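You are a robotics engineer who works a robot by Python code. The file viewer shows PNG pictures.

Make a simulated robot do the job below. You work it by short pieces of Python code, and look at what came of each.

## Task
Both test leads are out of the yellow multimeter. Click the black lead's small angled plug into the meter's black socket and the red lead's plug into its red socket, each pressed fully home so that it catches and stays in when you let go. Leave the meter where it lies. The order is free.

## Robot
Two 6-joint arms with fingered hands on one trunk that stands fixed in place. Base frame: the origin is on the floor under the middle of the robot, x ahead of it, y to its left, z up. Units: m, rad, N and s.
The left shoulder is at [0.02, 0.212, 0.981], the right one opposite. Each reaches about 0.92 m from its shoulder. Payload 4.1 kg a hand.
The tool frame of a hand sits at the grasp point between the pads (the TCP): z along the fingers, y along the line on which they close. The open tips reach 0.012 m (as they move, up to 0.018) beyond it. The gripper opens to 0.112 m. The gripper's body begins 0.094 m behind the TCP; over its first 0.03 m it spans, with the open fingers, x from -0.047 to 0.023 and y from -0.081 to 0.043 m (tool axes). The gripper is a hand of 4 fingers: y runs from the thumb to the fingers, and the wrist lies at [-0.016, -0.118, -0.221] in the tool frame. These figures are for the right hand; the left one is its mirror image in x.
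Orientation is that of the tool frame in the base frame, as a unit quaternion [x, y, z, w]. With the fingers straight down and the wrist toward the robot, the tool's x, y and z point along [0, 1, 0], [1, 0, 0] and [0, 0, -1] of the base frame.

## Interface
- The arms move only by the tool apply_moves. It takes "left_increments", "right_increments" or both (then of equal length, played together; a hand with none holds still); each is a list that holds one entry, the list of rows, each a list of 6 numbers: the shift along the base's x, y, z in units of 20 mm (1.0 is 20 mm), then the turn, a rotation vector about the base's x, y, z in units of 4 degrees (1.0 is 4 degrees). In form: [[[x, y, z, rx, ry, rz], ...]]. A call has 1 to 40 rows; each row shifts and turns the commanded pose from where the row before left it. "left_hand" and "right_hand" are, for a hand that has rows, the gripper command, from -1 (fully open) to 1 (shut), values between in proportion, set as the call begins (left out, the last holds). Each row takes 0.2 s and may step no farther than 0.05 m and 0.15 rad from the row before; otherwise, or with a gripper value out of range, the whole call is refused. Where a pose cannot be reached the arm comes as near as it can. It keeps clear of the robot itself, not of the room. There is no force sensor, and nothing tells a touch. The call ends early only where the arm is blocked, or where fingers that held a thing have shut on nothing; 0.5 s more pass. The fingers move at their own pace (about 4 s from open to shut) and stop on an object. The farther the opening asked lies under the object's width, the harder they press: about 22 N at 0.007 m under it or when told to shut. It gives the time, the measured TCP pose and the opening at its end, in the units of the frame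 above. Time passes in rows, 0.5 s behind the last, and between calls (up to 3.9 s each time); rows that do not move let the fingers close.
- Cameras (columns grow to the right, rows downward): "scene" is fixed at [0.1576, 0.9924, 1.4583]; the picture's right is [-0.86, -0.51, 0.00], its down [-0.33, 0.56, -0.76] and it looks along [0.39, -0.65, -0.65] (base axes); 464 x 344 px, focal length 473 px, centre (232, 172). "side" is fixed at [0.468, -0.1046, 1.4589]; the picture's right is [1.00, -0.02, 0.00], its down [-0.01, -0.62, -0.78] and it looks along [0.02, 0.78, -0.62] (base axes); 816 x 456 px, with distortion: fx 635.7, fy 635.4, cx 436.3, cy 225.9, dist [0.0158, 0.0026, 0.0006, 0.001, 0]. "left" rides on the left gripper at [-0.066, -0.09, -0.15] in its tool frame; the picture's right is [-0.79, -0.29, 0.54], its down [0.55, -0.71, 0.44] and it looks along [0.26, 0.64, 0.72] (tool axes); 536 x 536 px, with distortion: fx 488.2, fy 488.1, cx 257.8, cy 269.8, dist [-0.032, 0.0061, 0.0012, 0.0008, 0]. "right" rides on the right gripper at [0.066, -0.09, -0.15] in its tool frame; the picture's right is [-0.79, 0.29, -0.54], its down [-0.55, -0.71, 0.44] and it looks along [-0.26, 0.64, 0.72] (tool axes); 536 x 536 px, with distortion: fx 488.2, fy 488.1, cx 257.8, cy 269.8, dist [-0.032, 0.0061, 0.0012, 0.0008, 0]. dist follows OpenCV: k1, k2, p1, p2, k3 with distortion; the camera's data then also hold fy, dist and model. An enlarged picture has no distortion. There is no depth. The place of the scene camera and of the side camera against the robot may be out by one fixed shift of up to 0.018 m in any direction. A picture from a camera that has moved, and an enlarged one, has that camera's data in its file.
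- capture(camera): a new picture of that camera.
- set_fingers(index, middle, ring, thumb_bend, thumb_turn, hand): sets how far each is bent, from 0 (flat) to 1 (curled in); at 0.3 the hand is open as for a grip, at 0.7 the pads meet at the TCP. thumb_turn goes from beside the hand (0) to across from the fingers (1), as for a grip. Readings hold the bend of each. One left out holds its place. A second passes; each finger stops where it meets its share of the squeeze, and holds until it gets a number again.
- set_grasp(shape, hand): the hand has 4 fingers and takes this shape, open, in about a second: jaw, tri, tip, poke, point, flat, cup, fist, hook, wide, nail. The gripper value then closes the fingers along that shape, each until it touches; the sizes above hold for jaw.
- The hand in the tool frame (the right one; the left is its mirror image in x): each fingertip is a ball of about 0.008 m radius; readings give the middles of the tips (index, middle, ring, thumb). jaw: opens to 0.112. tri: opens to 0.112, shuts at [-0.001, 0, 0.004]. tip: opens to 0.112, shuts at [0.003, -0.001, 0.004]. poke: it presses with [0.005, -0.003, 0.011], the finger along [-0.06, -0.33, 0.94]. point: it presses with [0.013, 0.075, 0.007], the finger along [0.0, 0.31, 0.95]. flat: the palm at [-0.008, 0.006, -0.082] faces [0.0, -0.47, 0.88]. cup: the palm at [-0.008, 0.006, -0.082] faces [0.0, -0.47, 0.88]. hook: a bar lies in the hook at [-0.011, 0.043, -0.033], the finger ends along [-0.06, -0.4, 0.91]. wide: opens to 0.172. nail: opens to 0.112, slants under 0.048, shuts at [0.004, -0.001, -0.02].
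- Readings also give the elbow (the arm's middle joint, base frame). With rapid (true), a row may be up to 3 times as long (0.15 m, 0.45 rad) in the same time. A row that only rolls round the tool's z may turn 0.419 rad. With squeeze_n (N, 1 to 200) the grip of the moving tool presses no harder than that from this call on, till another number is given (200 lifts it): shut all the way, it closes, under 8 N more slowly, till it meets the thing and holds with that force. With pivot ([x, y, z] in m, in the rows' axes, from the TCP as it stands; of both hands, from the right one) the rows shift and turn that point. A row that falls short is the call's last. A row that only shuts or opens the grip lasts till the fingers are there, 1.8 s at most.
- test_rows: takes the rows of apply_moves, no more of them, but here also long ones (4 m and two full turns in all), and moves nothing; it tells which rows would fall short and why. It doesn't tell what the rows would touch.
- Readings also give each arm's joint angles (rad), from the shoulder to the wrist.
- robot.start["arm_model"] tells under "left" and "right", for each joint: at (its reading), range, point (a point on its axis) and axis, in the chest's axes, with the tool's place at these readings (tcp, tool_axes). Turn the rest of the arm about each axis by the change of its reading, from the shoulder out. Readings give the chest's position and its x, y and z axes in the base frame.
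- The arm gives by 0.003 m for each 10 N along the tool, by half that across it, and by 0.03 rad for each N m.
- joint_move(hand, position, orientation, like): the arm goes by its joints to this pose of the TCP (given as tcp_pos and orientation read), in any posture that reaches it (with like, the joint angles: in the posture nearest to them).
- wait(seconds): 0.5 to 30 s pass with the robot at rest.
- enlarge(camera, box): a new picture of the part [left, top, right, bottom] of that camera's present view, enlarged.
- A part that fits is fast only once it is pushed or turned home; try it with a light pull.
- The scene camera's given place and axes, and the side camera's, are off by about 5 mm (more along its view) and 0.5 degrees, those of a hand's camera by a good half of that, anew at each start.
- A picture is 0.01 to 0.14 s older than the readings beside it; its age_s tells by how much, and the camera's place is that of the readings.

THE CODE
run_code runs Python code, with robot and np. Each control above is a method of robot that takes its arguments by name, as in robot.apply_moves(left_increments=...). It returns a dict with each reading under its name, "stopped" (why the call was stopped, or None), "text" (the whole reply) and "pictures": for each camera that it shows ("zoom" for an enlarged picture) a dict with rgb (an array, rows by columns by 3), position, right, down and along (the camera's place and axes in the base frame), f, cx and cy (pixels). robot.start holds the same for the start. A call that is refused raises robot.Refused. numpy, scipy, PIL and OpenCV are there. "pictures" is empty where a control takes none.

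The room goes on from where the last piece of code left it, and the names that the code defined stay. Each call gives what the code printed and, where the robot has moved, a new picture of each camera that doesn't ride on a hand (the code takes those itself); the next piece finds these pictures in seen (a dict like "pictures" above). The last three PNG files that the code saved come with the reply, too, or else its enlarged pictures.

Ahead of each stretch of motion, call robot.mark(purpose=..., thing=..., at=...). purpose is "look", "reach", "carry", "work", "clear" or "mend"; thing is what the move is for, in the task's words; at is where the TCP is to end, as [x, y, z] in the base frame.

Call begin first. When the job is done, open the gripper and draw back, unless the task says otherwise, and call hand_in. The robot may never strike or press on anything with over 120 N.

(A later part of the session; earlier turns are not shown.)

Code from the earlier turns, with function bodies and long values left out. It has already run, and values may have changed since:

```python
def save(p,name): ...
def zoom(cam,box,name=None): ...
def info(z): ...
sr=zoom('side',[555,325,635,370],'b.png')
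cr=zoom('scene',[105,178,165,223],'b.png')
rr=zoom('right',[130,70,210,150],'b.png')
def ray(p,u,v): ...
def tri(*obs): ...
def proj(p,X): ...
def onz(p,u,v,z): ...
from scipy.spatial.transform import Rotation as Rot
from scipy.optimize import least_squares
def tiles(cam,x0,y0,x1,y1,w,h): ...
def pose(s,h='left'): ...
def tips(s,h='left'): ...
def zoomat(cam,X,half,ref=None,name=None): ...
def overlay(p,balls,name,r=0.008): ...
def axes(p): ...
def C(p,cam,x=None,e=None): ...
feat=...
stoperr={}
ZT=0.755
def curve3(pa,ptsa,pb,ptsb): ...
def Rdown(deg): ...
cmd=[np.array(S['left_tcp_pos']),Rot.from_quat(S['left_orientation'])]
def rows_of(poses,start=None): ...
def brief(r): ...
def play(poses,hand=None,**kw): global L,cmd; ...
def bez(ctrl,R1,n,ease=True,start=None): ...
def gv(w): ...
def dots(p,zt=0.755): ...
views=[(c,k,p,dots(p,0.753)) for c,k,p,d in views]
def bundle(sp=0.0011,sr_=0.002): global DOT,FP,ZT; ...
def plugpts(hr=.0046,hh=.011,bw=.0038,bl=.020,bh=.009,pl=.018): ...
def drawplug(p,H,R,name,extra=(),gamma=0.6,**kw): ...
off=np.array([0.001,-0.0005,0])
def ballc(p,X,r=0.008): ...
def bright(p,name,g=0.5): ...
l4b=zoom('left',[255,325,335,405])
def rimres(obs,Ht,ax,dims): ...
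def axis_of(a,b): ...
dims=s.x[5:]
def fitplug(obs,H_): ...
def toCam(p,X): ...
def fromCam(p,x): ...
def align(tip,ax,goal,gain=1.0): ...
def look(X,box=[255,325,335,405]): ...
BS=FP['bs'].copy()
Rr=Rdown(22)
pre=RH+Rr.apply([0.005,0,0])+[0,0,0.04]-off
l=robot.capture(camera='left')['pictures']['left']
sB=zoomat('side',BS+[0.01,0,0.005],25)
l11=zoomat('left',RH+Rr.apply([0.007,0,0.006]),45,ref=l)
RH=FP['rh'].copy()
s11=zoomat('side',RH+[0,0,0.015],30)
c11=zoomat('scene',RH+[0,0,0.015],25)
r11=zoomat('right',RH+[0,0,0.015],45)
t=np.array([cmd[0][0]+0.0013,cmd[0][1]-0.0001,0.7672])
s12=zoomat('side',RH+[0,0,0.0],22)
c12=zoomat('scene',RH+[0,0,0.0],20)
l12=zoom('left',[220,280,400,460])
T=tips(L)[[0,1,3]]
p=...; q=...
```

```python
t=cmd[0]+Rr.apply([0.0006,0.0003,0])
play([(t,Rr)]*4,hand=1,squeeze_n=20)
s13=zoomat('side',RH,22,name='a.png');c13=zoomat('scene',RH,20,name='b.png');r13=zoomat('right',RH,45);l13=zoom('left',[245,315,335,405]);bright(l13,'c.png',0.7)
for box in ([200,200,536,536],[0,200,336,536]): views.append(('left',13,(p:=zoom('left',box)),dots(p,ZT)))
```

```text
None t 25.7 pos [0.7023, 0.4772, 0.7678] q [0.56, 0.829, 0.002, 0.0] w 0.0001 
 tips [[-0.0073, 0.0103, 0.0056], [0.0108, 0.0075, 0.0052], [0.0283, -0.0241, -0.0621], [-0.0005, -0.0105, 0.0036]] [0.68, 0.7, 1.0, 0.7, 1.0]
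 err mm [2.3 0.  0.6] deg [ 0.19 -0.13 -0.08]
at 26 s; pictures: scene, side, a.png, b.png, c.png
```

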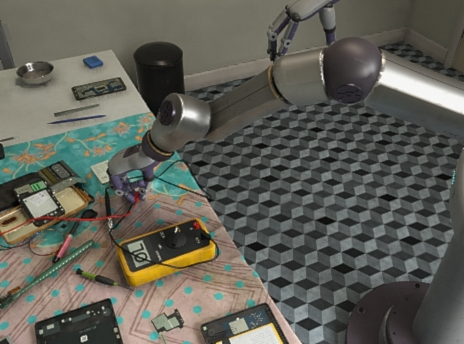

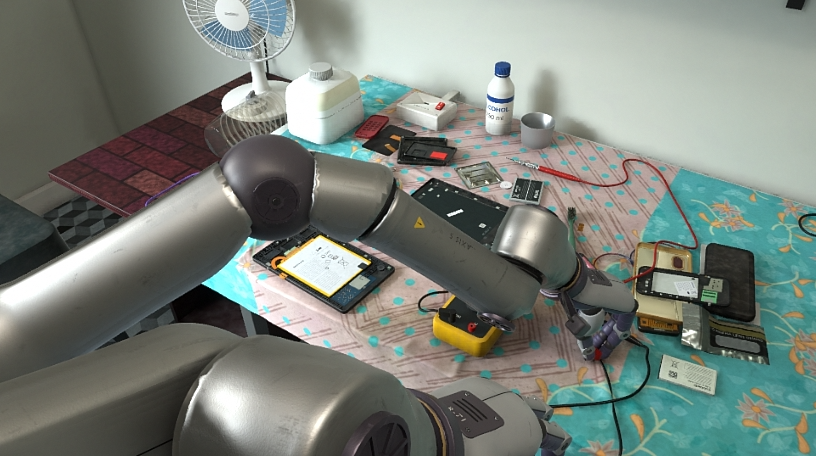

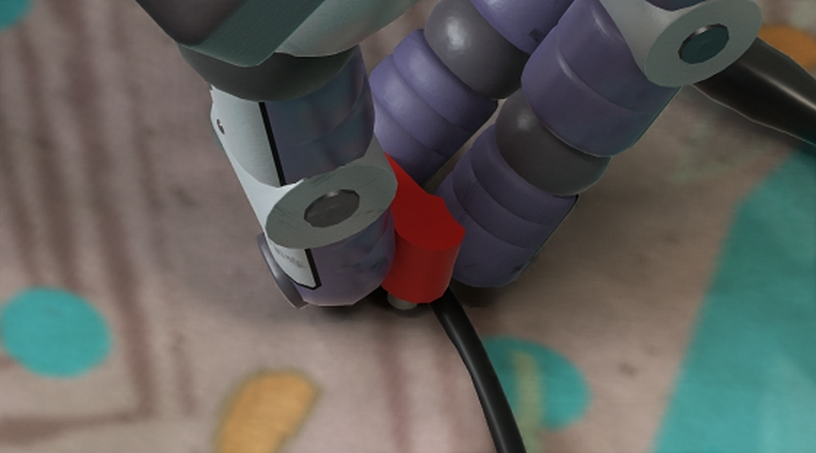

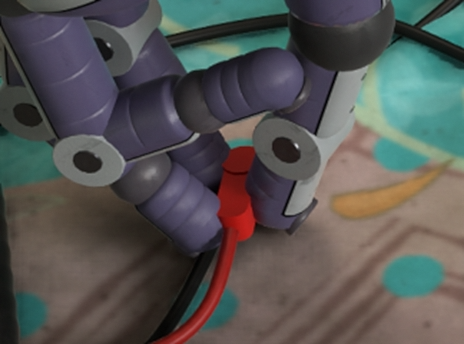

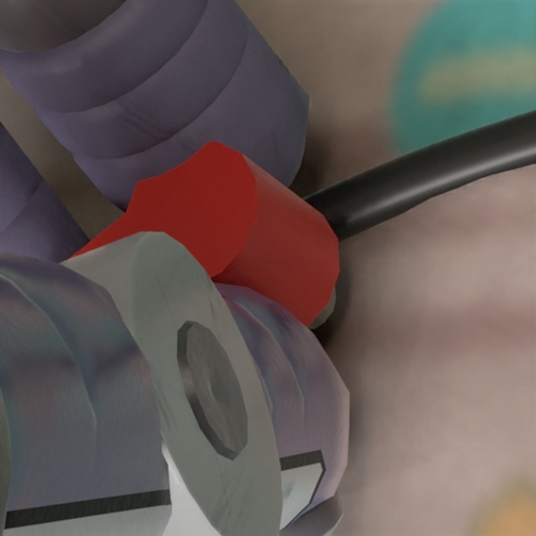

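```python
RS=FP['rs'].copy()
robot.mark(purpose='carry',thing="red lead's plug",at=[float(v) for v in RS+[0.003,0.004,0.025]])
play(bez([cmd[0]+[0,0,0.03],cmd[0]+[-0.008,0.003,0.045]],Rdown(18),5))
X=RH+[-0.008,0.003,0.039]
s14=zoomat('side',X,16,name='a.png');c14=zoomat('scene',X,18,name='b.png');r14=zoomat('right',X,45);l14=zoom('left',[255,325,335,405]);bright(l14,'c.png',0.7)
for box in ([200,200,536,536],[0,200,336,536]): views.append(('left',14,(p:=zoom('left',box)),dots(p,ZT)))
```

```text
None t 27.1 pos [0.6935, 0.4801, 0.811] q [0.587, 0.809, -0.001, 0.0] w 0.0001 
 tips [[-0.0066, 0.0116, 0.0047], [0.0111, 0.0062, 0.0037], [0.0282, -0.0243, -0.0637], [-0.0019, -0.0092, 0.0037]] [0.67, 0.71, 1.0, 0.7, 1.0]
 err mm [ 1.5 -0.1 -1.2] deg [-0.09  0.07  0.07]
at 27 s; pictures: scene, side, a.png, b.png, c.png
```

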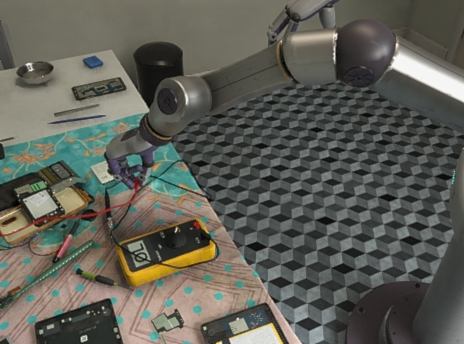

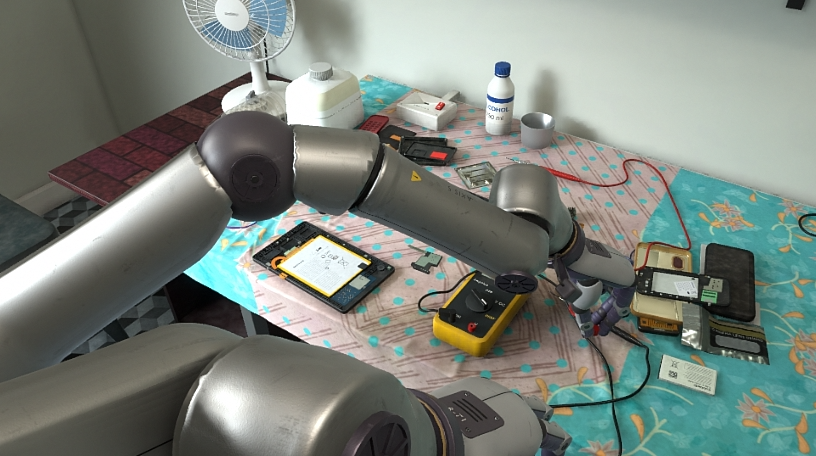

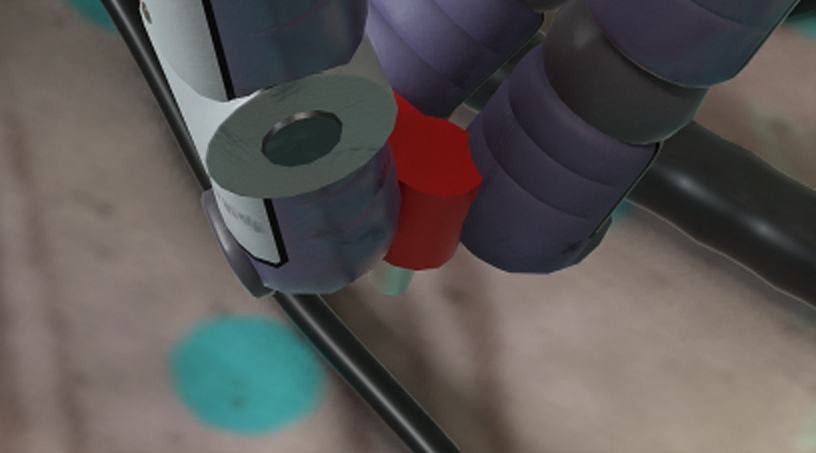

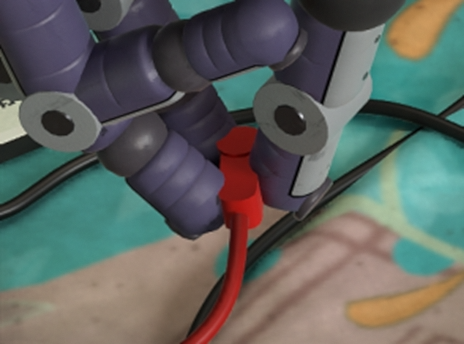

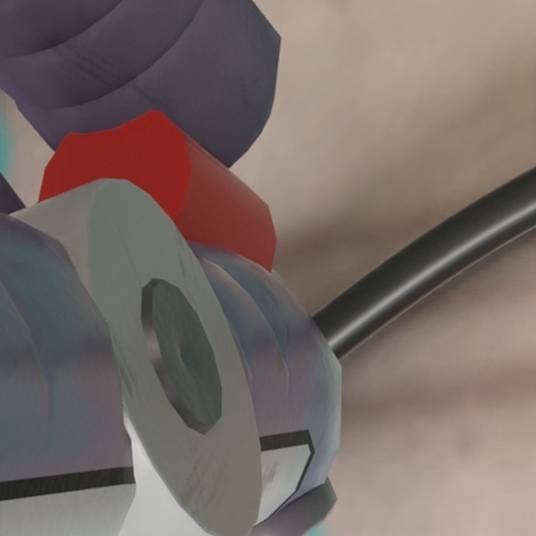

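```python
bright(r14,'a.png',0.7);c14b=zoomat('scene',X,12);bright(c14b,'b.png',0.7);bright(s14,'c.png',0.7)
bundle()
```

```text
side [ 0.7  2.9  8.7 -0.9  1.5 -3.6]
scene [-6.  10.1 -3.1  7.   2.1 -5.4]
left [-0.3  2.7 -3.1  1.2  0.6 -2.5]
right [ 3.5 -0.2  4.  -3.5 -0.5 -3.2]
stop 0 [-0.2  0.8 -1.1 -1.   0.8  0.4]
stop 1 [-0.3  0.1 -0.2 -0.5 -0.1 -0.1]
stop 2 [ 0.1 -0.3  0.6  0.3  0.4 -0.2]
stop 3 [ 0.1  0.1  0.3 -0.2  0.1 -1.2]
stop 4 [ 0.1 -0.5  0.6  1.4 -0.8 -0.4]
stop 5 [ 0.1  0.8  0.6  0.9 -0.7  0.1]
stop 6 [ 0.2  0.2 -0.1 -0.1  1.   0.8]
stop 7 [-0.  -0.5 -0.6  0.5 -0.4 -0.4]
stop 11 [ 0.6 -0.2 -0.1 -1.  -0.3  0.2]
stop 13 [-1.5 -0.4 -0.2 -0.1  0.7  1.7]
stop 14 [-0.1 -0.2  0.3  0.   0.1 -0.6]
zt 0.7486927761338635 n 39
{'bh': array([0.5082, 0.6516, 0.7669]), 'rh': array([0.7031, 0.4715, 0.7666]), 'rs': array([0.5316, 0.5016, 0.7913]), 'bs': array([0.505 , 0.5195, 0.7912]), 'mk': array([0.551 , 0.5401, 0.7991]), 'O': array([0.5111, 0.5289, 0.7838]), 'bs6': array([0.5047, 0.5199, 0.7909]), 'O6': array([0.5106, 0.5295, 0.7832]), 'rms': np.float64(0.4632), 'med': np.float64(0.222)}
at 27 s; pictures: a.png, b.png, c.png
```

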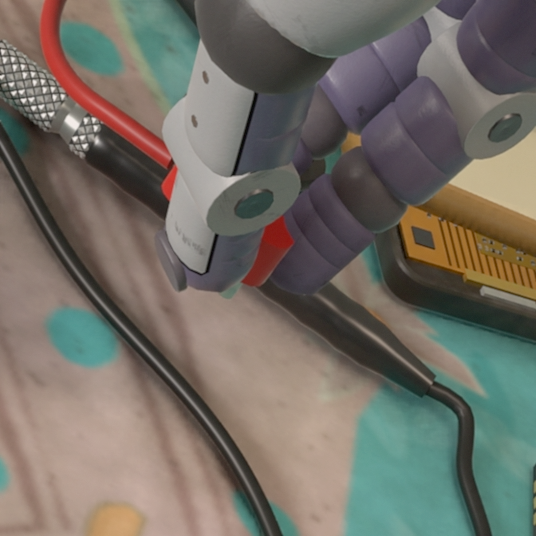

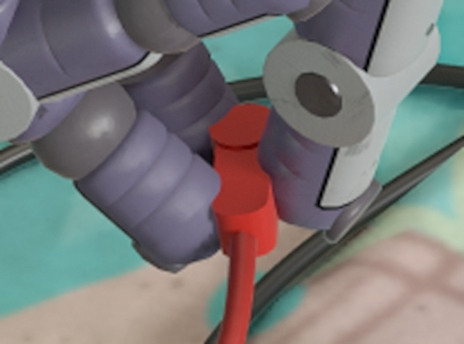

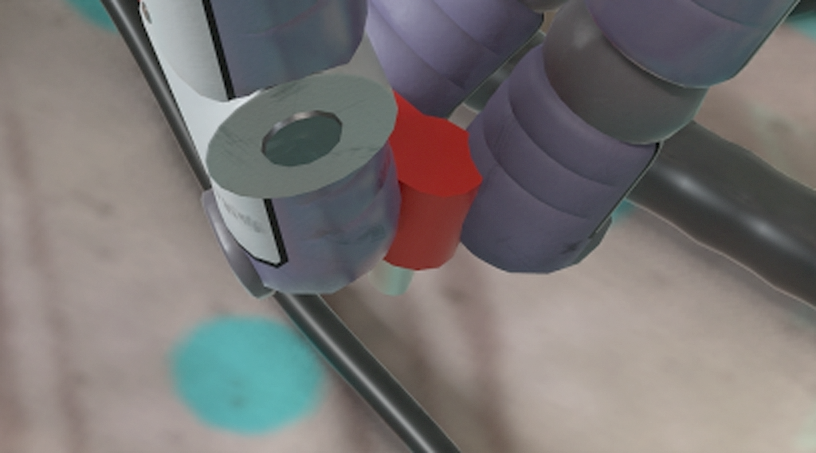

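```python
q14=C(l14,'left',e=stoperr[14]);qs=C(s14,'side');qc=C(c14b,'scene');qr=C(r14,'right')
o14=[(q14,'top',[(161,110),(186,136),(191,174),(183,209),(70,134),(46,166)]),(q14,'bot',[(268,206),(276,237),(271,272)]),
(qs,'top',[(481,177),(470,191),(448,197),(422,193),(402,182),(446,119),(466,129)]),(qs,'bot',[(455,255),(442,265),(420,270),(397,266)]),(qs,'pin',[(405,290),(393,295),(380,292),(373,284)]),
(qc,'top',[(210,133),(222,146),(242,149),(256,143),(249,104),(265,107),(222,115)]),(qr,'pin',[(229,298),(234,296)]),(qr,'bot',[(263,283),(253,286),(243,283)]),(qr,'top',[(294,241),(286,248)])]
tip14,ax14=fitplug(o14,X+[0,0,0.006])
print((rimres(o14,tip14-ax14*dims[3],ax14,dims)*1000).round(2))
Ht=tip14-ax14*dims[3]
o,d=ray(qc,242,213);tail=o+d*((Ht-o)@ax14)/(d@ax14);xt=(tail-Ht)/np.linalg.norm(tail-Ht);print(np.linalg.norm(tail-Ht),np.degrees(np.arctan2(xt[1],xt[0])))
Rp=Rot.from_matrix(np.c_[xt,np.cross(ax14,xt),ax14])
off=np.array([0.0017,-0.0004,0])
print('head in tool',cmd[1].inv().apply(Ht-cmd[0]-off)*1000,'ax',np.degrees(cmd[1].inv().apply(ax14)))
for q,n in((q14,'a.png'),(qc,'b.png'),(qr,'c.png')): drawplug(q,Ht,Rp,n,hr=.005,bw=.004,hh=.0106)
sR=zoomat('side',RS+[0,0,0.008],16);print(proj(C(sR,'side'),FP['rs']))
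```

```text
pin tip [0.69518 0.47808 0.79301] lean deg [-2.9  1.9] rms mm 0.191 sd [0.11 0.1  0.06] [0.4 0.3]
[ 0.19  0.23  0.08  0.08 -0.19 -0.09  0.05  0.09  0.16 -0.09  0.07  0.04
 -0.06 -0.22  0.11  0.25  0.06  0.03  0.06  0.01 -0.22 -0.01  0.11 -0.09
 -0.2   0.15  0.41 -0.27  0.15  0.02 -0.61 -0.24  0.29 -0.01 -0.13 -0.25
  0.24 -0.06]
0.020480484243807783 129.4963158861796
head in tool [-2.95531474  1.57100928  1.13775146] ax [ 2.7405189  -2.16397035 57.18927468]
[397.86645886 265.73019982]
at 27 s; pictures: a.png, b.png, c.png
```

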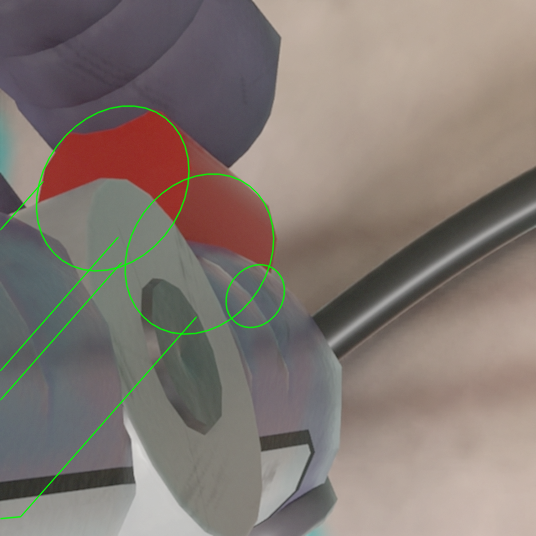

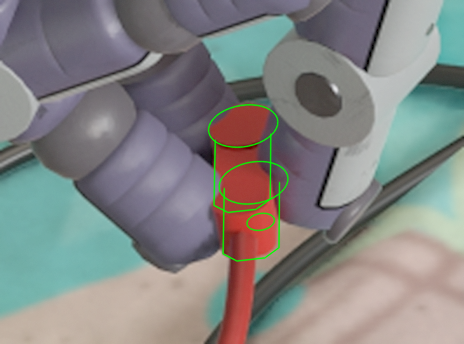

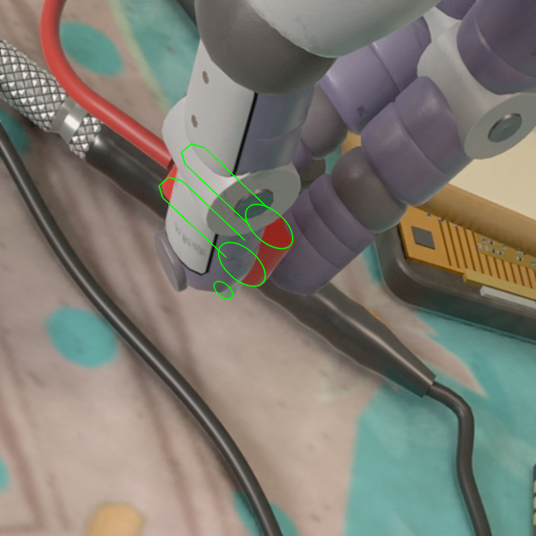

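```python
RS=FP['rs'].copy();BS=FP['bs'].copy()
tipT=cmd[1].inv().apply(tip14-cmd[0]-off)
Rt=Rot.from_euler('z',-57-18,degrees=True)*Rot.from_rotvec(np.cross(ax14,[0,0,-1.]))*cmd[1]
t=RS+[0,0,0.007]-Rt.apply(tipT)-off
ps=bez([cmd[0]+[-0.04,0.01,0.035],t+[0.01,0,0.045],t],Rt,16)
tr=robot.test_rows(left_increments=rows_of(ps))['text'];print(tr)
assert 'fall short' not in tr.split('\n')[0] or 'no ' in tr.split('\n')[0][:12]
play(ps)
def look2():
    a=zoom('left',[245,315,345,415]);bright(a,'a.png',0.6)
    b=zoomat('side',RS+[0,0,0.008],18);bright(b,'b.png',0.7)
    c=zoom('right',[0,10,80,90]);bright(c,'c.png',0.6)
    return a,b,c
l15,s15,r15=look2()
for box in ([200,200,536,536],[200,0,536,336],[0,200,336,536]): views.append(('left',15,(p:=zoom('left',box)),dots(p,ZT)))
print([len(v[3]) for v in views if v[1]==15])
```

```text
every row is in reach
left fingertips at the last pose, as now bent (base frame): [[0.533, 0.491, 0.813], [0.545, 0.505, 0.813], [0.544, 0.543, 0.878], [0.525, 0.512, 0.813]]
None t 30.9 pos [0.5324, 0.5059, 0.8171] q [0.958, 0.284, -0.016, 0.024] w 0.0001 
 tips [[-0.0066, 0.0116, 0.0047], [0.0113, 0.0074, 0.0036], [0.0282, -0.0243, -0.0637], [-0.0013, -0.0091, 0.0035]] [0.66, 0.7, 1.0, 0.7, 1.0]
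 err mm [ 0.8  0.9 -0.3] deg [ 0.15 -0.14  0.03]
[3, 2, 3]
at 31 s; pictures: scene, side, a.png, b.png, c.png
```

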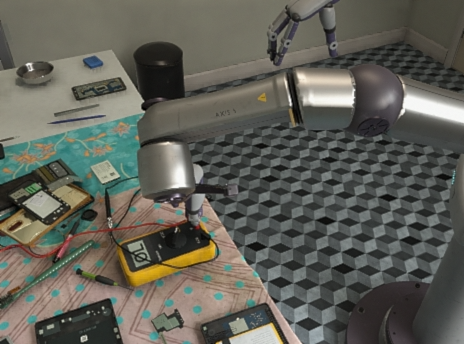

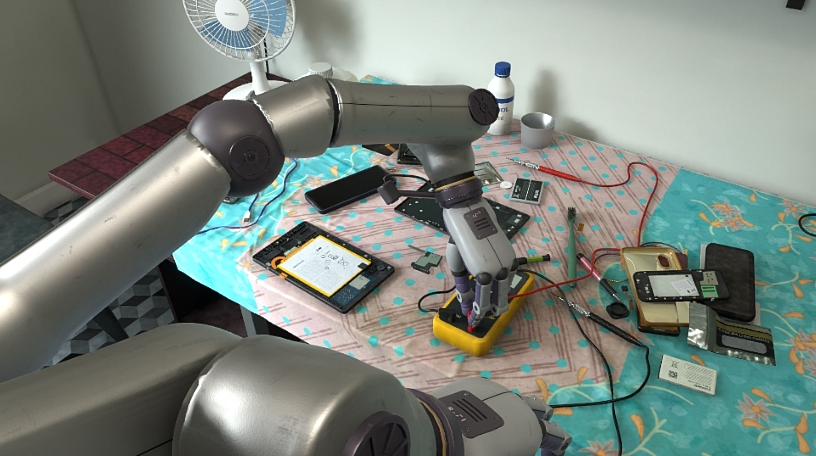

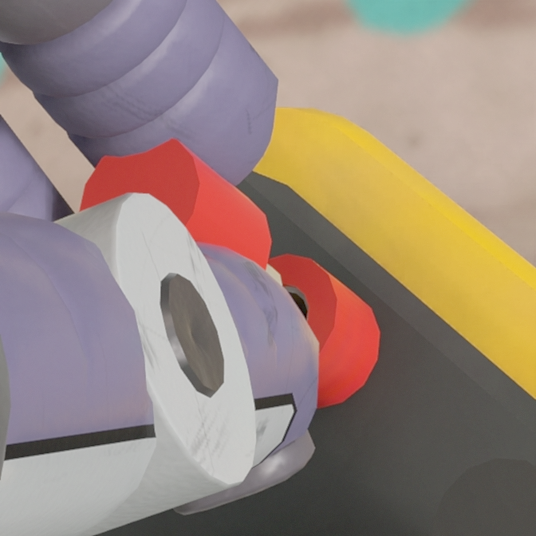

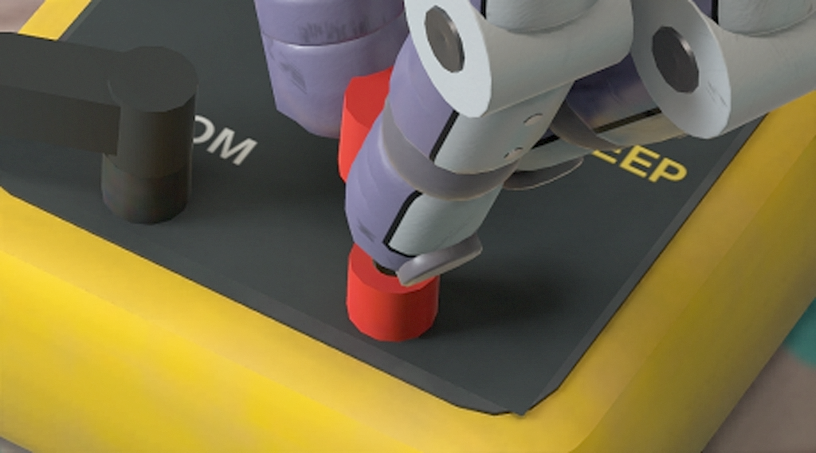

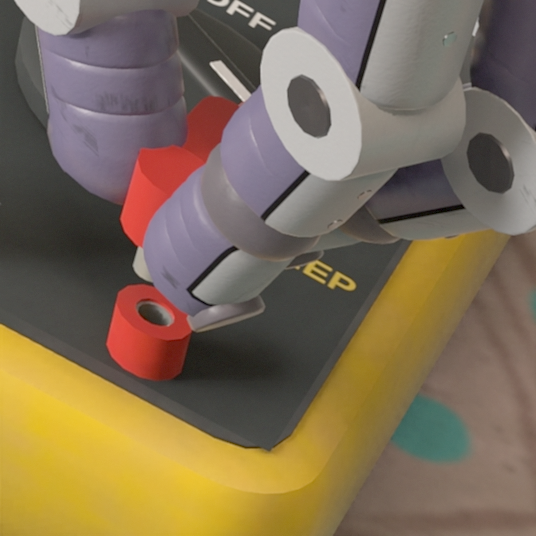

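```python
ph=zoom('side',[570,225,800,375],'a.png');pc=zoom('scene',[0,150,130,270],'b.png');pr_=zoom('right',[110,0,330,180],'c.png')
```

```text
at 31 s; pictures: a.png, b.png, c.png
```

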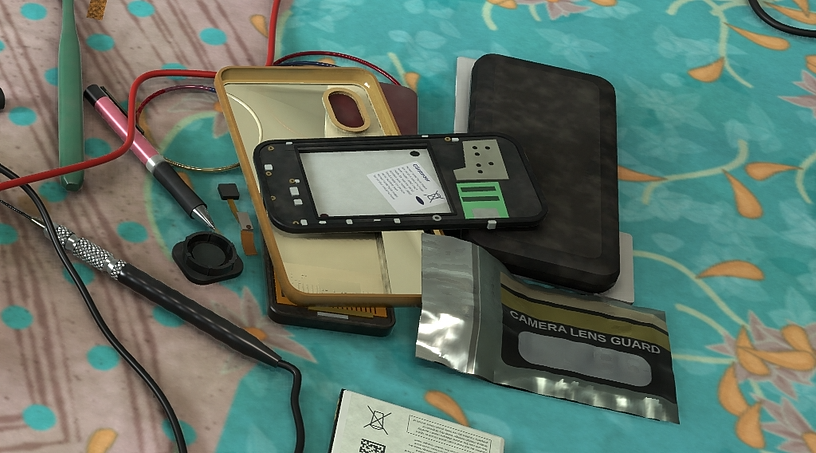

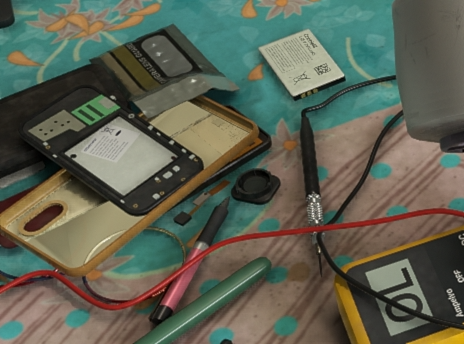

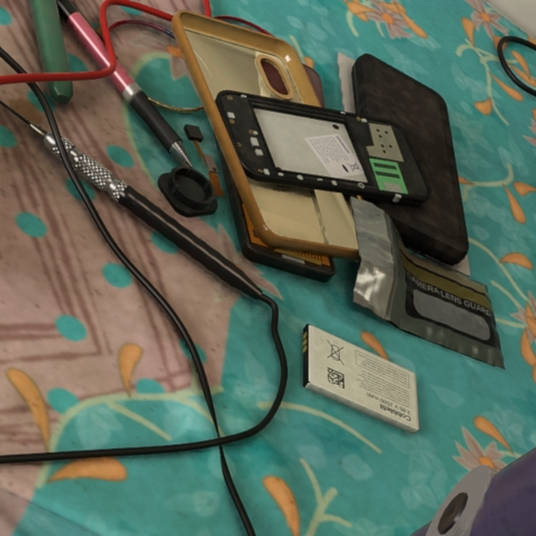

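```python
def rimcenter(q,uvs,z,r=0.005):
    P=np.array([onz(q,*uv,z)[:2] for uv in uvs]);s=least_squares(lambda c:(np.linalg.norm(P-c,axis=1)-r)*1e4,RS[:2]);return np.array([*s.x,z]),s.fun.round(1)
q=C(l4b,'left',e=stoperr[4]);print('sock r',[round(np.linalg.norm(onz(q,*uv,BS[2])-onz(q,402.5,325,BS[2]))*1000,2) for uv in [(407,247),(438,253),(462,274),(474,305),(470,343),(452,377),(332,310),(335,345)]])
q15=C(l15,'left');c,f=rimcenter(q15,[(290,254),(314,261),(331,279),(337,306),(331,333),(319,350)],RS[2],0.0049);uv=proj(q15,c);print(c,f,uv)
c2,f=rimcenter(q15,[(286,286),(296,287),(306,296),(309,309)],RS[2],0.0025);print(proj(q15,c2),f)
feat['rs2']=[('left',15,l15,*uv),('right',0,r15,155,313),('side',0,sB,520,323),('side',0,s15,394,259.5)]
bundle()
q15=C(l15,'left',e=stoperr[15]);qs=C(s15,'side');qr=C(r15,'right')
o15=[(q15,'top',[(175,138),(194,158),(199,188),(193,215),(103,157),(84,184)]),(q15,'bot',[(265,213),(271,238),(268,266)]),(q15,'pin',[(281,274)]),
(qs,'top',[(352,79),(343,95),(344,111),(356,123),(369,127)]),(qs,'bot',[(338,165),(340,177)]),
(qr,'top',[(141,149),(136,160),(141,175),(155,187),(170,193)]),(qr,'bot',[(120,215),(124,230),(138,245)]),(qr,'pin',[(133,268),(137,276),(146,280)])]
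RS2=FP['rs2'].copy()
tip15,ax15=fitplug(o15,RS2+[0,0,0.025]);print('offset',(tip15-RS2)*1000,'via 14',(fromCam(q15,toCam(q14,tip14))-RS2)*1000)
print((rimres(o15,tip15-ax15*dims[3],ax15,dims)*1000).round(2))
def circ(c,r): t=np.linspace(0,2*np.pi,40);return c+r*np.c_[np.cos(t),np.sin(t),0*t]
def plugR(ax,deg):
    x=np.array([np.cos(np.radians(deg)),np.sin(np.radians(deg)),0]);x-=ax*(x@ax);x/=np.linalg.norm(x);return Rot.from_matrix(np.c_[x,np.cross(ax,x),ax])
for q,n in((q15,'a.png'),(qs,'b.png'),(qr,'c.png')): drawplug(q,tip15-ax15*dims[3],plugR(ax15,52),n,[circ(RS2,.0025),circ(RS2,.005)],hr=.005,bw=.004,hh=.0106)
```

```text
sock r [np.float64(5.03), np.float64(5.0), np.float64(4.97), np.float64(4.97), np.float64(4.92), np.float64(5.0), np.float64(5.22), np.float64(4.8)]
[0.53145    0.50084863 0.79134243] [ 0.  -0.3  0.   0.2  0.4 -0.5] [280.55431907 313.27322937]
[281.0382003  315.75697275] [-0.6  0.4  0.4 -0.5]
side [ 0.6  3.2  8.6 -0.6  1.5 -3.6]
scene [-5.9  9.4 -2.9  6.6  2.3 -5.5]
left [-0.3  2.8 -3.5  1.5  0.2 -2.2]
right [ 3.5 -0.1  3.8 -3.6 -0.4 -2.9]
stop 0 [-0.   0.7 -1.1 -1.3  0.8  0.5]
stop 1 [-0.5  0.  -0.2 -0.6 -0.1 -0. ]
stop 2 [-0.1 -0.3  0.6  0.2  0.4 -0.1]
stop 3 [-0.1  0.1  0.3 -0.3  0.2 -1.1]
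stop 4 [ 0.1 -0.5  0.6  1.2 -1.  -0.1]
stop 5 [ 0.1  0.8  0.6  0.7 -0.8  0.3]
stop 6 [ 0.2  0.2 -0.  -0.3  0.9  1. ]
stop 7 [ 0.  -0.5 -0.5  0.4 -0.5 -0.2]
stop 11 [ 0.7 -0.3 -0.2 -1.3 -0.4  0.3]
stop 13 [-1.3 -0.5 -0.3 -0.2  0.7  1.7]
stop 14 [ 0.  -0.4  0.2 -0.2 -0.  -0.6]
stop 15 [-0.1  0.6  0.2 -0.2 -1.7 -1.4]
zt 0.7490066444126796 n 39
{'bh': array([0.5081, 0.6512, 0.7672]), 'rh': array([0.7029, 0.4712, 0.7669]), 'rs': array([0.5315, 0.5013, 0.7916]), 'bs': array([0.5049, 0.5192, 0.7915]), 'mk': array([0.5509, 0.5397, 0.7994]), 'O': array([0.511 , 0.5285, 0.7841]), 'bs6': array([0.5046, 0.5195, 0.7912]), 'O6': array([0.5105, 0.5291, 0.7835]), 'rs2': array([0.5317, 0.5015, 0.7916]), 'rms': np.float64(0.4643), 'med': np.float64(0.2258)}
pin tip [0.52977 0.50168 0.79864] lean deg [-1.3 -0.2] rms mm 0.167 sd [0.1  0.16 0.08] [0.4 0.5]
offset [-1.88566398  0.2076554   7.04733472] via 14 [-1.95054763  0.68302767  7.31961032]
[-0.01 -0.07 -0.16 -0.14  0.08  0.22 -0.09 -0.1   0.06 -0.14 -0.05  0.02
  0.24  0.08 -0.37 -0.06 -0.01 -0.18  0.06  0.4   0.25 -0.24  0.11  0.06
  0.05  0.11  0.28 -0.09]
at 31 s; pictures: a.png, b.png, c.png
```

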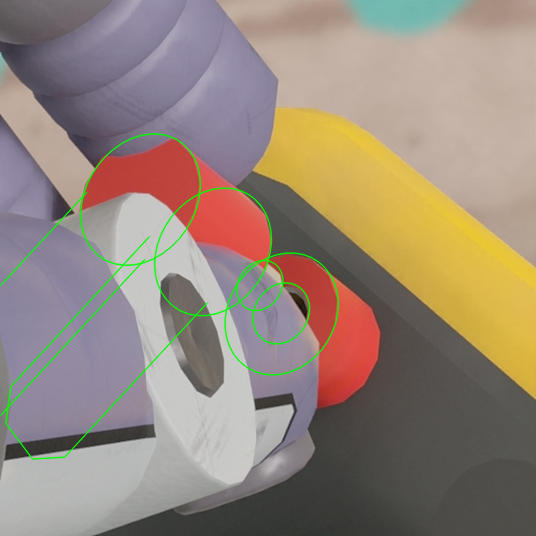

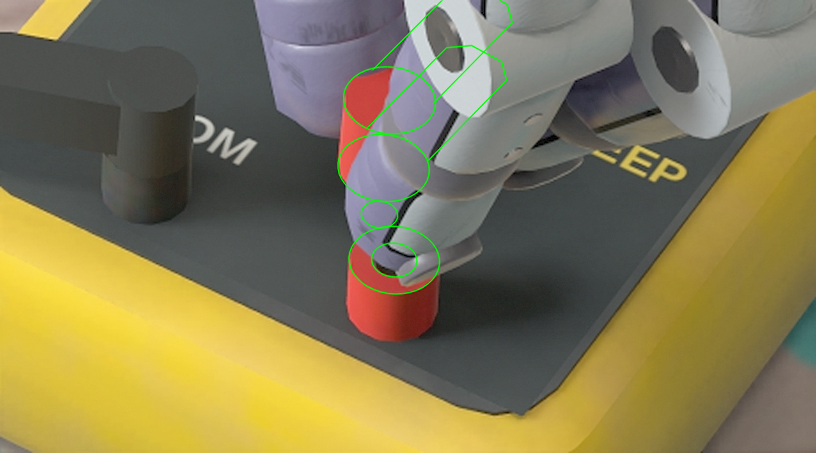

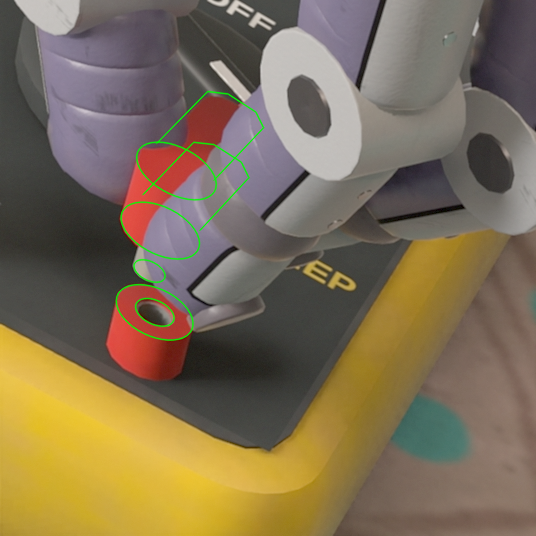

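```python
t,Rt=align(tip15+[0,0.0001,0],ax15,RS2+[0,0,0.0012],gain=0.8)
robot.mark(purpose='work',thing="red lead's plug",at=[float(v) for v in t+off+[0,0,-0.009]])
play(bez([t+[0,0,0.003],t],Rt,3))
l16,s16,r16=look2()
for box in ([200,200,536,536],[200,0,536,336],[0,200,336,536]): views.append(('left',16,(p:=zoom('left',box)),dots(p,ZT)))
```

```text
None t 31.7 pos [0.5328, 0.5041, 0.8119] q [0.958, 0.284, -0.007, 0.027] w 0.0001 
 tips [[-0.0066, 0.0116, 0.0047], [0.0113, 0.0074, 0.0036], [0.0282, -0.0243, -0.0637], [-0.0013, -0.0091, 0.0035]] [0.66, 0.7, 1.0, 0.7, 1.0]
 err mm [-0.3 -0.6  0.3] deg [-0.04 -0.19  0.06]
at 32 s; pictures: scene, side, a.png, b.png, c.png
```

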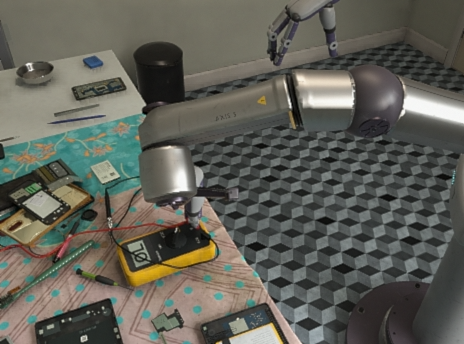

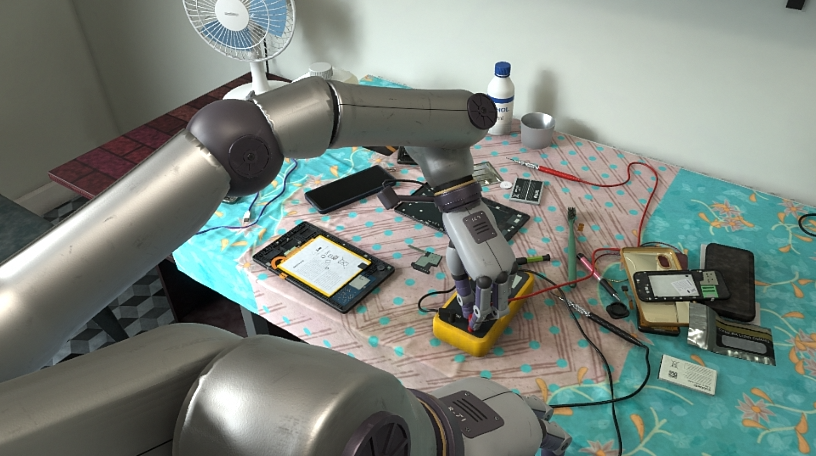

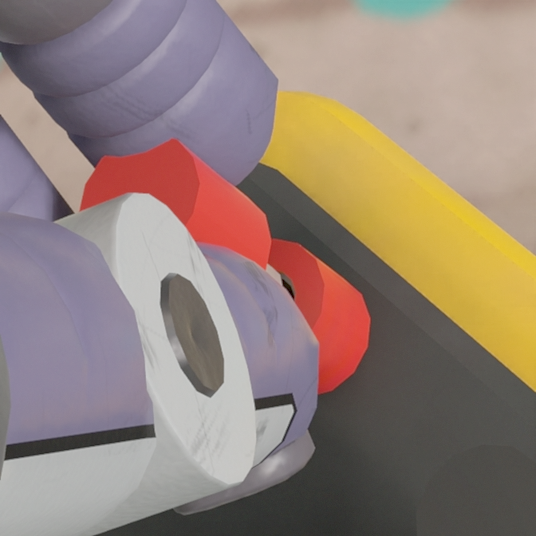

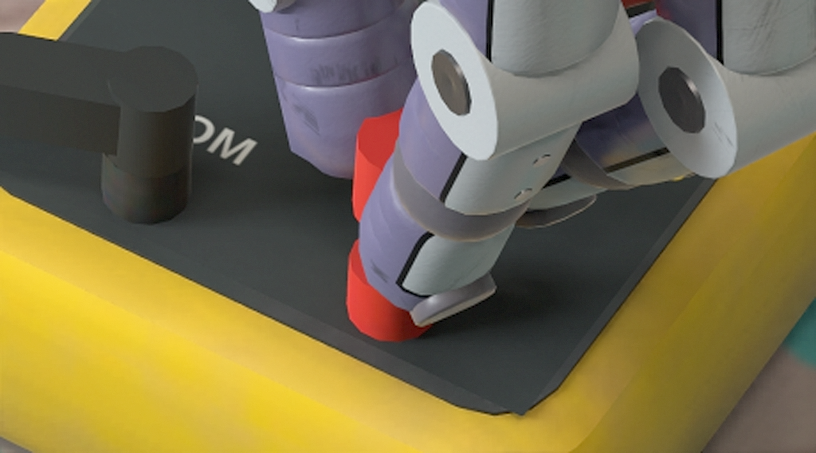

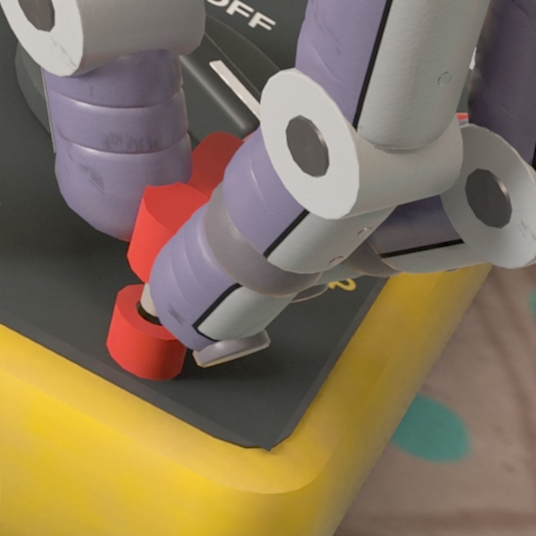

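```python
q=C(l16,'left');c,f=rimcenter(q,[(275,239),(300,244),(317,262),(324,290),(319,317)],RS2[2],0.00495);uv=proj(q,c);print(uv,f)
feat['rs2'].append(('left',16,l16,*uv))
import io,contextlib
with contextlib.redirect_stdout(io.StringIO()): bundle()
RS2=FP['rs2'].copy()
q16=C(l16,'left',e=stoperr[16]);qs=C(s16,'side');qr=C(r16,'right')
o16=[(q16,k,u) for p,k,u in o15[:3]]+[(qs,'top',[(364,118),(356,135),(357,151),(369,163),(381,167)]),(qs,'bot',[(352,203),(354,216)]),
(qr,'top',[(147,186),(143,197),(148,212),(162,224),(175,230)]),(qr,'bot',[(127,254),(131,268),(145,282)]),(qr,'pin',[(140,304),(145,312),(155,317)])]
tip16,ax16=fitplug(o16,RS2+[0,0,0.02]);e=tip16-RS2;print('offset',e*1000)
if np.linalg.norm(e[:2])<0.0008:
    p0=cmd[0]-[e[0],e[1],0]
    play([(p0+[0,0,-d],cmd[1]) for d in (0.0003,0.002,0.004,0.006,0.008,e[2]+0.0082)])
    l17,s17,r17=look2()
```

```text
[266.94251838 299.78923914] [-0.1  0.4 -0.2 -0.2  0.2]
pin tip [0.53141 0.5007  0.79326] lean deg [-0.6 -0.8] rms mm 0.122 sd [0.07 0.12 0.06] [0.3 0.4]
offset [-0.17847197 -0.692149    1.58342784]
None t 33.2 pos [0.5351, 0.5048, 0.806] q [0.958, 0.285, -0.006, 0.027] w 0.0001 
 tips [[-0.0066, 0.0116, 0.0047], [0.011, 0.0058, 0.0043], [0.0282, -0.0243, -0.0637], [-0.002, -0.0094, 0.0039]] [0.67, 0.7, 1.0, 0.7, 1.0]
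 err mm [ 1.8 -0.6  4.2] deg [-0.01 -0.3   0.17]
at 33 s; pictures: scene, side, a.png, b.png, c.png
```

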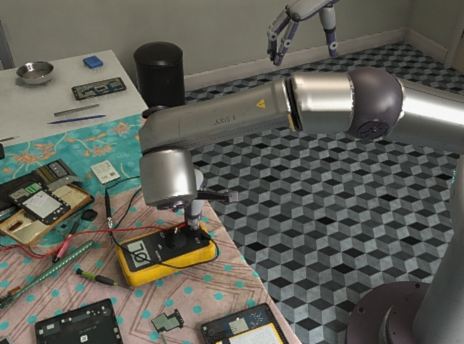

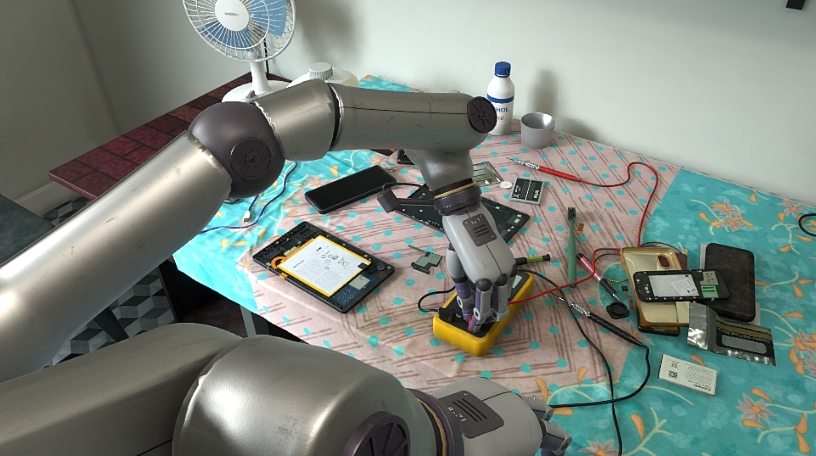

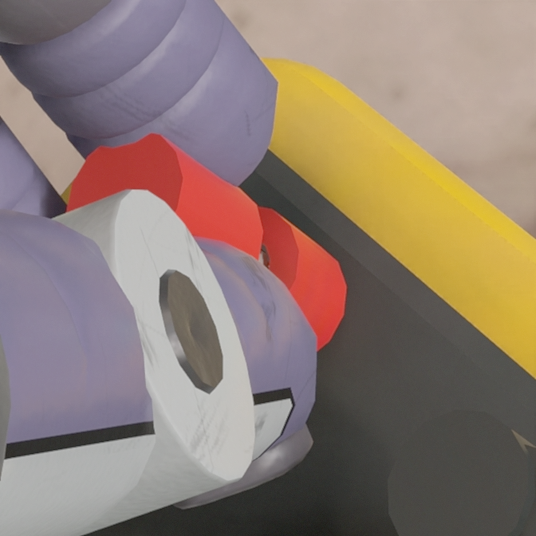

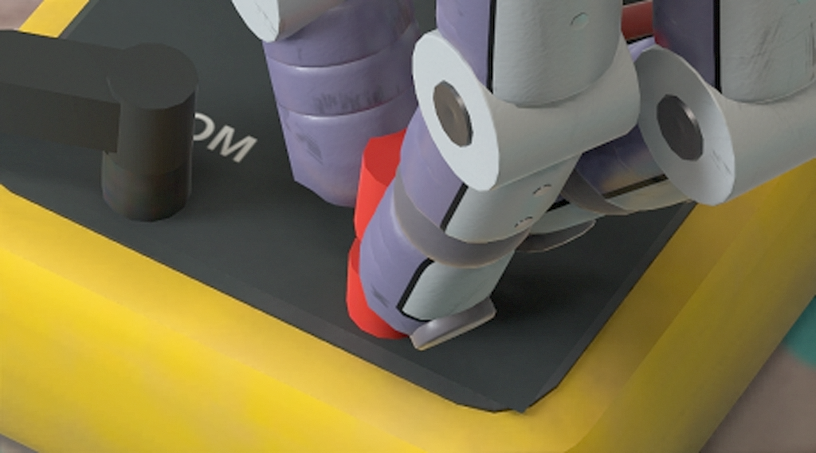

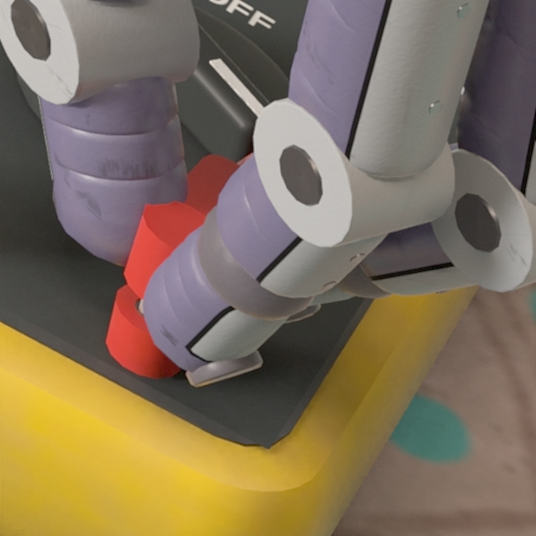

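```python
for box in ([200,200,536,536],[200,0,536,336],[0,200,336,536]): views.append(('left',17,(p:=zoom('left',box)),dots(p,ZT)))
q=C(l17,'left');c,f=rimcenter(q,[(272,208),(291,226),(299,255),(294,284)],RS2[2],0.00495);uv=proj(q,c);print(uv,f)
feat['rs3']=[('left',17,l17,*uv),('right',0,r17,153.5,311),('side',0,s17,393.5,256.5)]
with contextlib.redirect_stdout(io.StringIO()): bundle()
RS3=FP['rs3'].copy();print((RS3-FP['rs2'])*1000)
q17=C(l17,'left',e=stoperr[17]);qs=C(s17,'side');qr=C(r17,'right')
o17=[(q17,'top',[(154,133),(175,148),(183,176),(177,206),(99,147),(72,183)]),(q17,'bot',[(257,204),(263,230),(259,259)]),
(qs,'top',[(370,139),(362,153),(363,168),(374,180),(386,185)]),(qs,'bot',[(354,223),(357,237)]),
(qr,'top',[(146,204),(142,215),(148,229),(161,242),(172,248)]),(qr,'bot',[(124,271),(128,284),(141,298)])]
tip17,ax17=fitplug(o17,RS3+[0,0,0.015]);print('offset',(tip17-RS3)*1000)
lean=np.degrees(np.arccos(-ax17[2]));assert lean<9 and np.linalg.norm((tip17-RS3)[:2])<0.001
piv=RS3+[0,0,-0.001];dR=Rot.from_rotvec(np.cross(ax17,[0,0,-1.]))
tcp=np.array([*(cmd[0]+off)[:2],0.8055]);sh=piv+dR.apply(tcp-piv)-tcp;print(sh)
ps=bez([cmd[0]+sh+[0,0,-0.0005]],dR*cmd[1],2,ease=False);ps+=bez([cmd[0]+sh+[0,0,-0.0045]],dR*cmd[1],3,ease=False,start=ps[-1])
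play(ps)
l18,s18,r18=look2()
```

```text
[241.16631221 266.50986189] [ 0.4 -0.3 -0.3  0.4]
[-0.07569663  0.34243742  0.06967354]
pin tip [0.53168 0.50179 0.78889] lean deg [-3.1 -1.2] rms mm 0.092 sd [0.08 0.15 0.05] [0.3 0.5]
offset [ 0.06381487 -0.00678078 -2.77678449]
[-0.00081756 -0.00031641  0.00022591]
None t 34.5 pos [0.5342, 0.5044, 0.8026] q [0.958, 0.284, 0.022, 0.025] w 0.0001 
 tips [[-0.0066, 0.0116, 0.0047], [0.011, 0.0058, 0.0043], [0.0282, -0.0243, -0.0637], [-0.002, -0.0094, 0.0039]] [0.67, 0.71, 1.0, 0.7, 1.0]
 err mm [ 1.7 -0.6  5.1] deg [-0.09 -0.18  0.14]
at 35 s; pictures: scene, side, a.png, b.png, c.png
```

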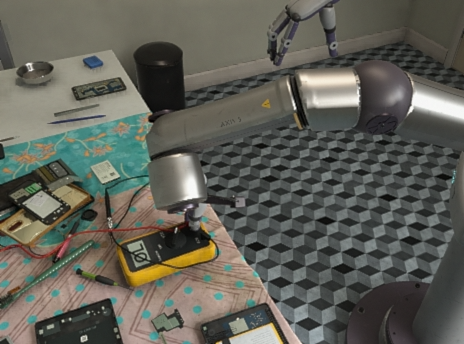

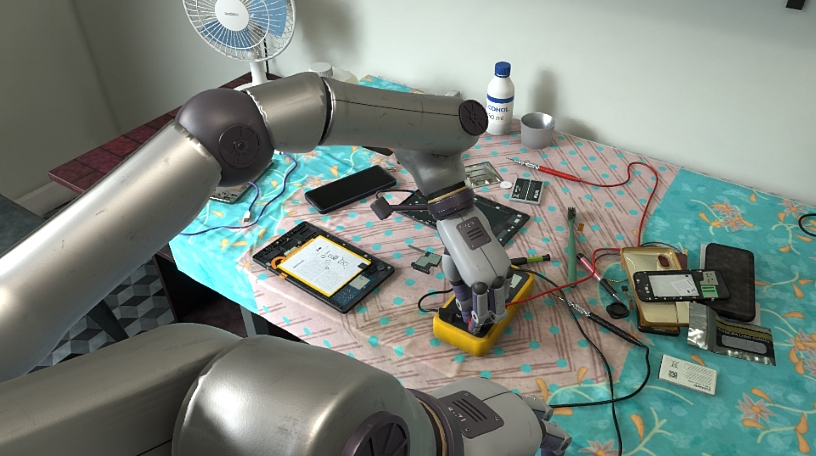

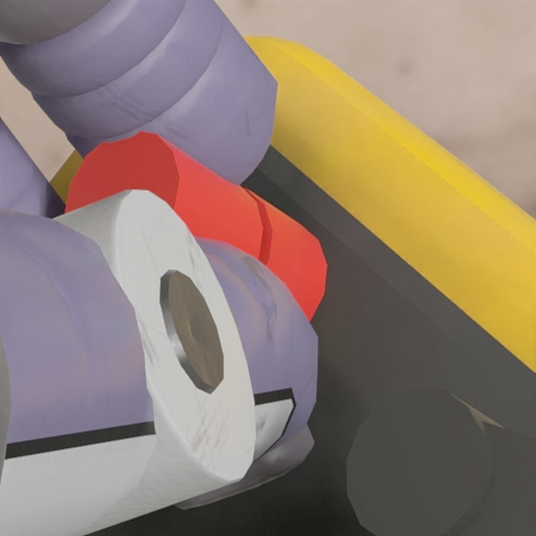

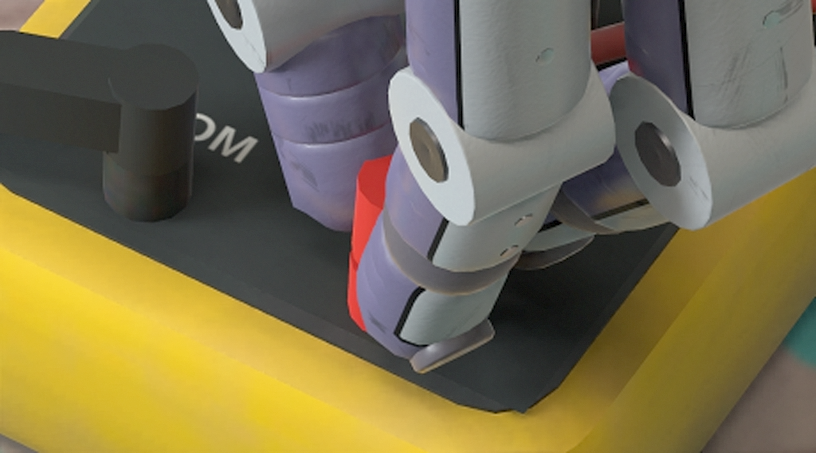

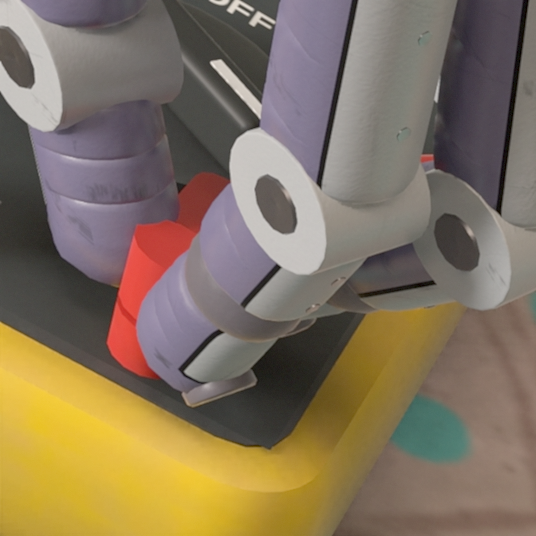

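```python
play([(cmd[0]+[-0.0001*i,0,-0.0009*i],cmd[1]) for i in (1,2,3)])
l19,s19,r19=look2()
```

```text
None t 35.2 pos [0.534, 0.504, 0.8009] q [0.958, 0.285, 0.024, 0.026] w 0.0001 
 tips [[-0.0066, 0.0116, 0.0047], [0.011, 0.0058, 0.0043], [0.0282, -0.0243, -0.0637], [-0.002, -0.0094, 0.0039]] [0.67, 0.71, 1.0, 0.7, 1.0]
 err mm [ 1.8 -1.   6.1] deg [-0.14 -0.43  0.25]
at 35 s; pictures: scene, side, a.png, b.png, c.png
```

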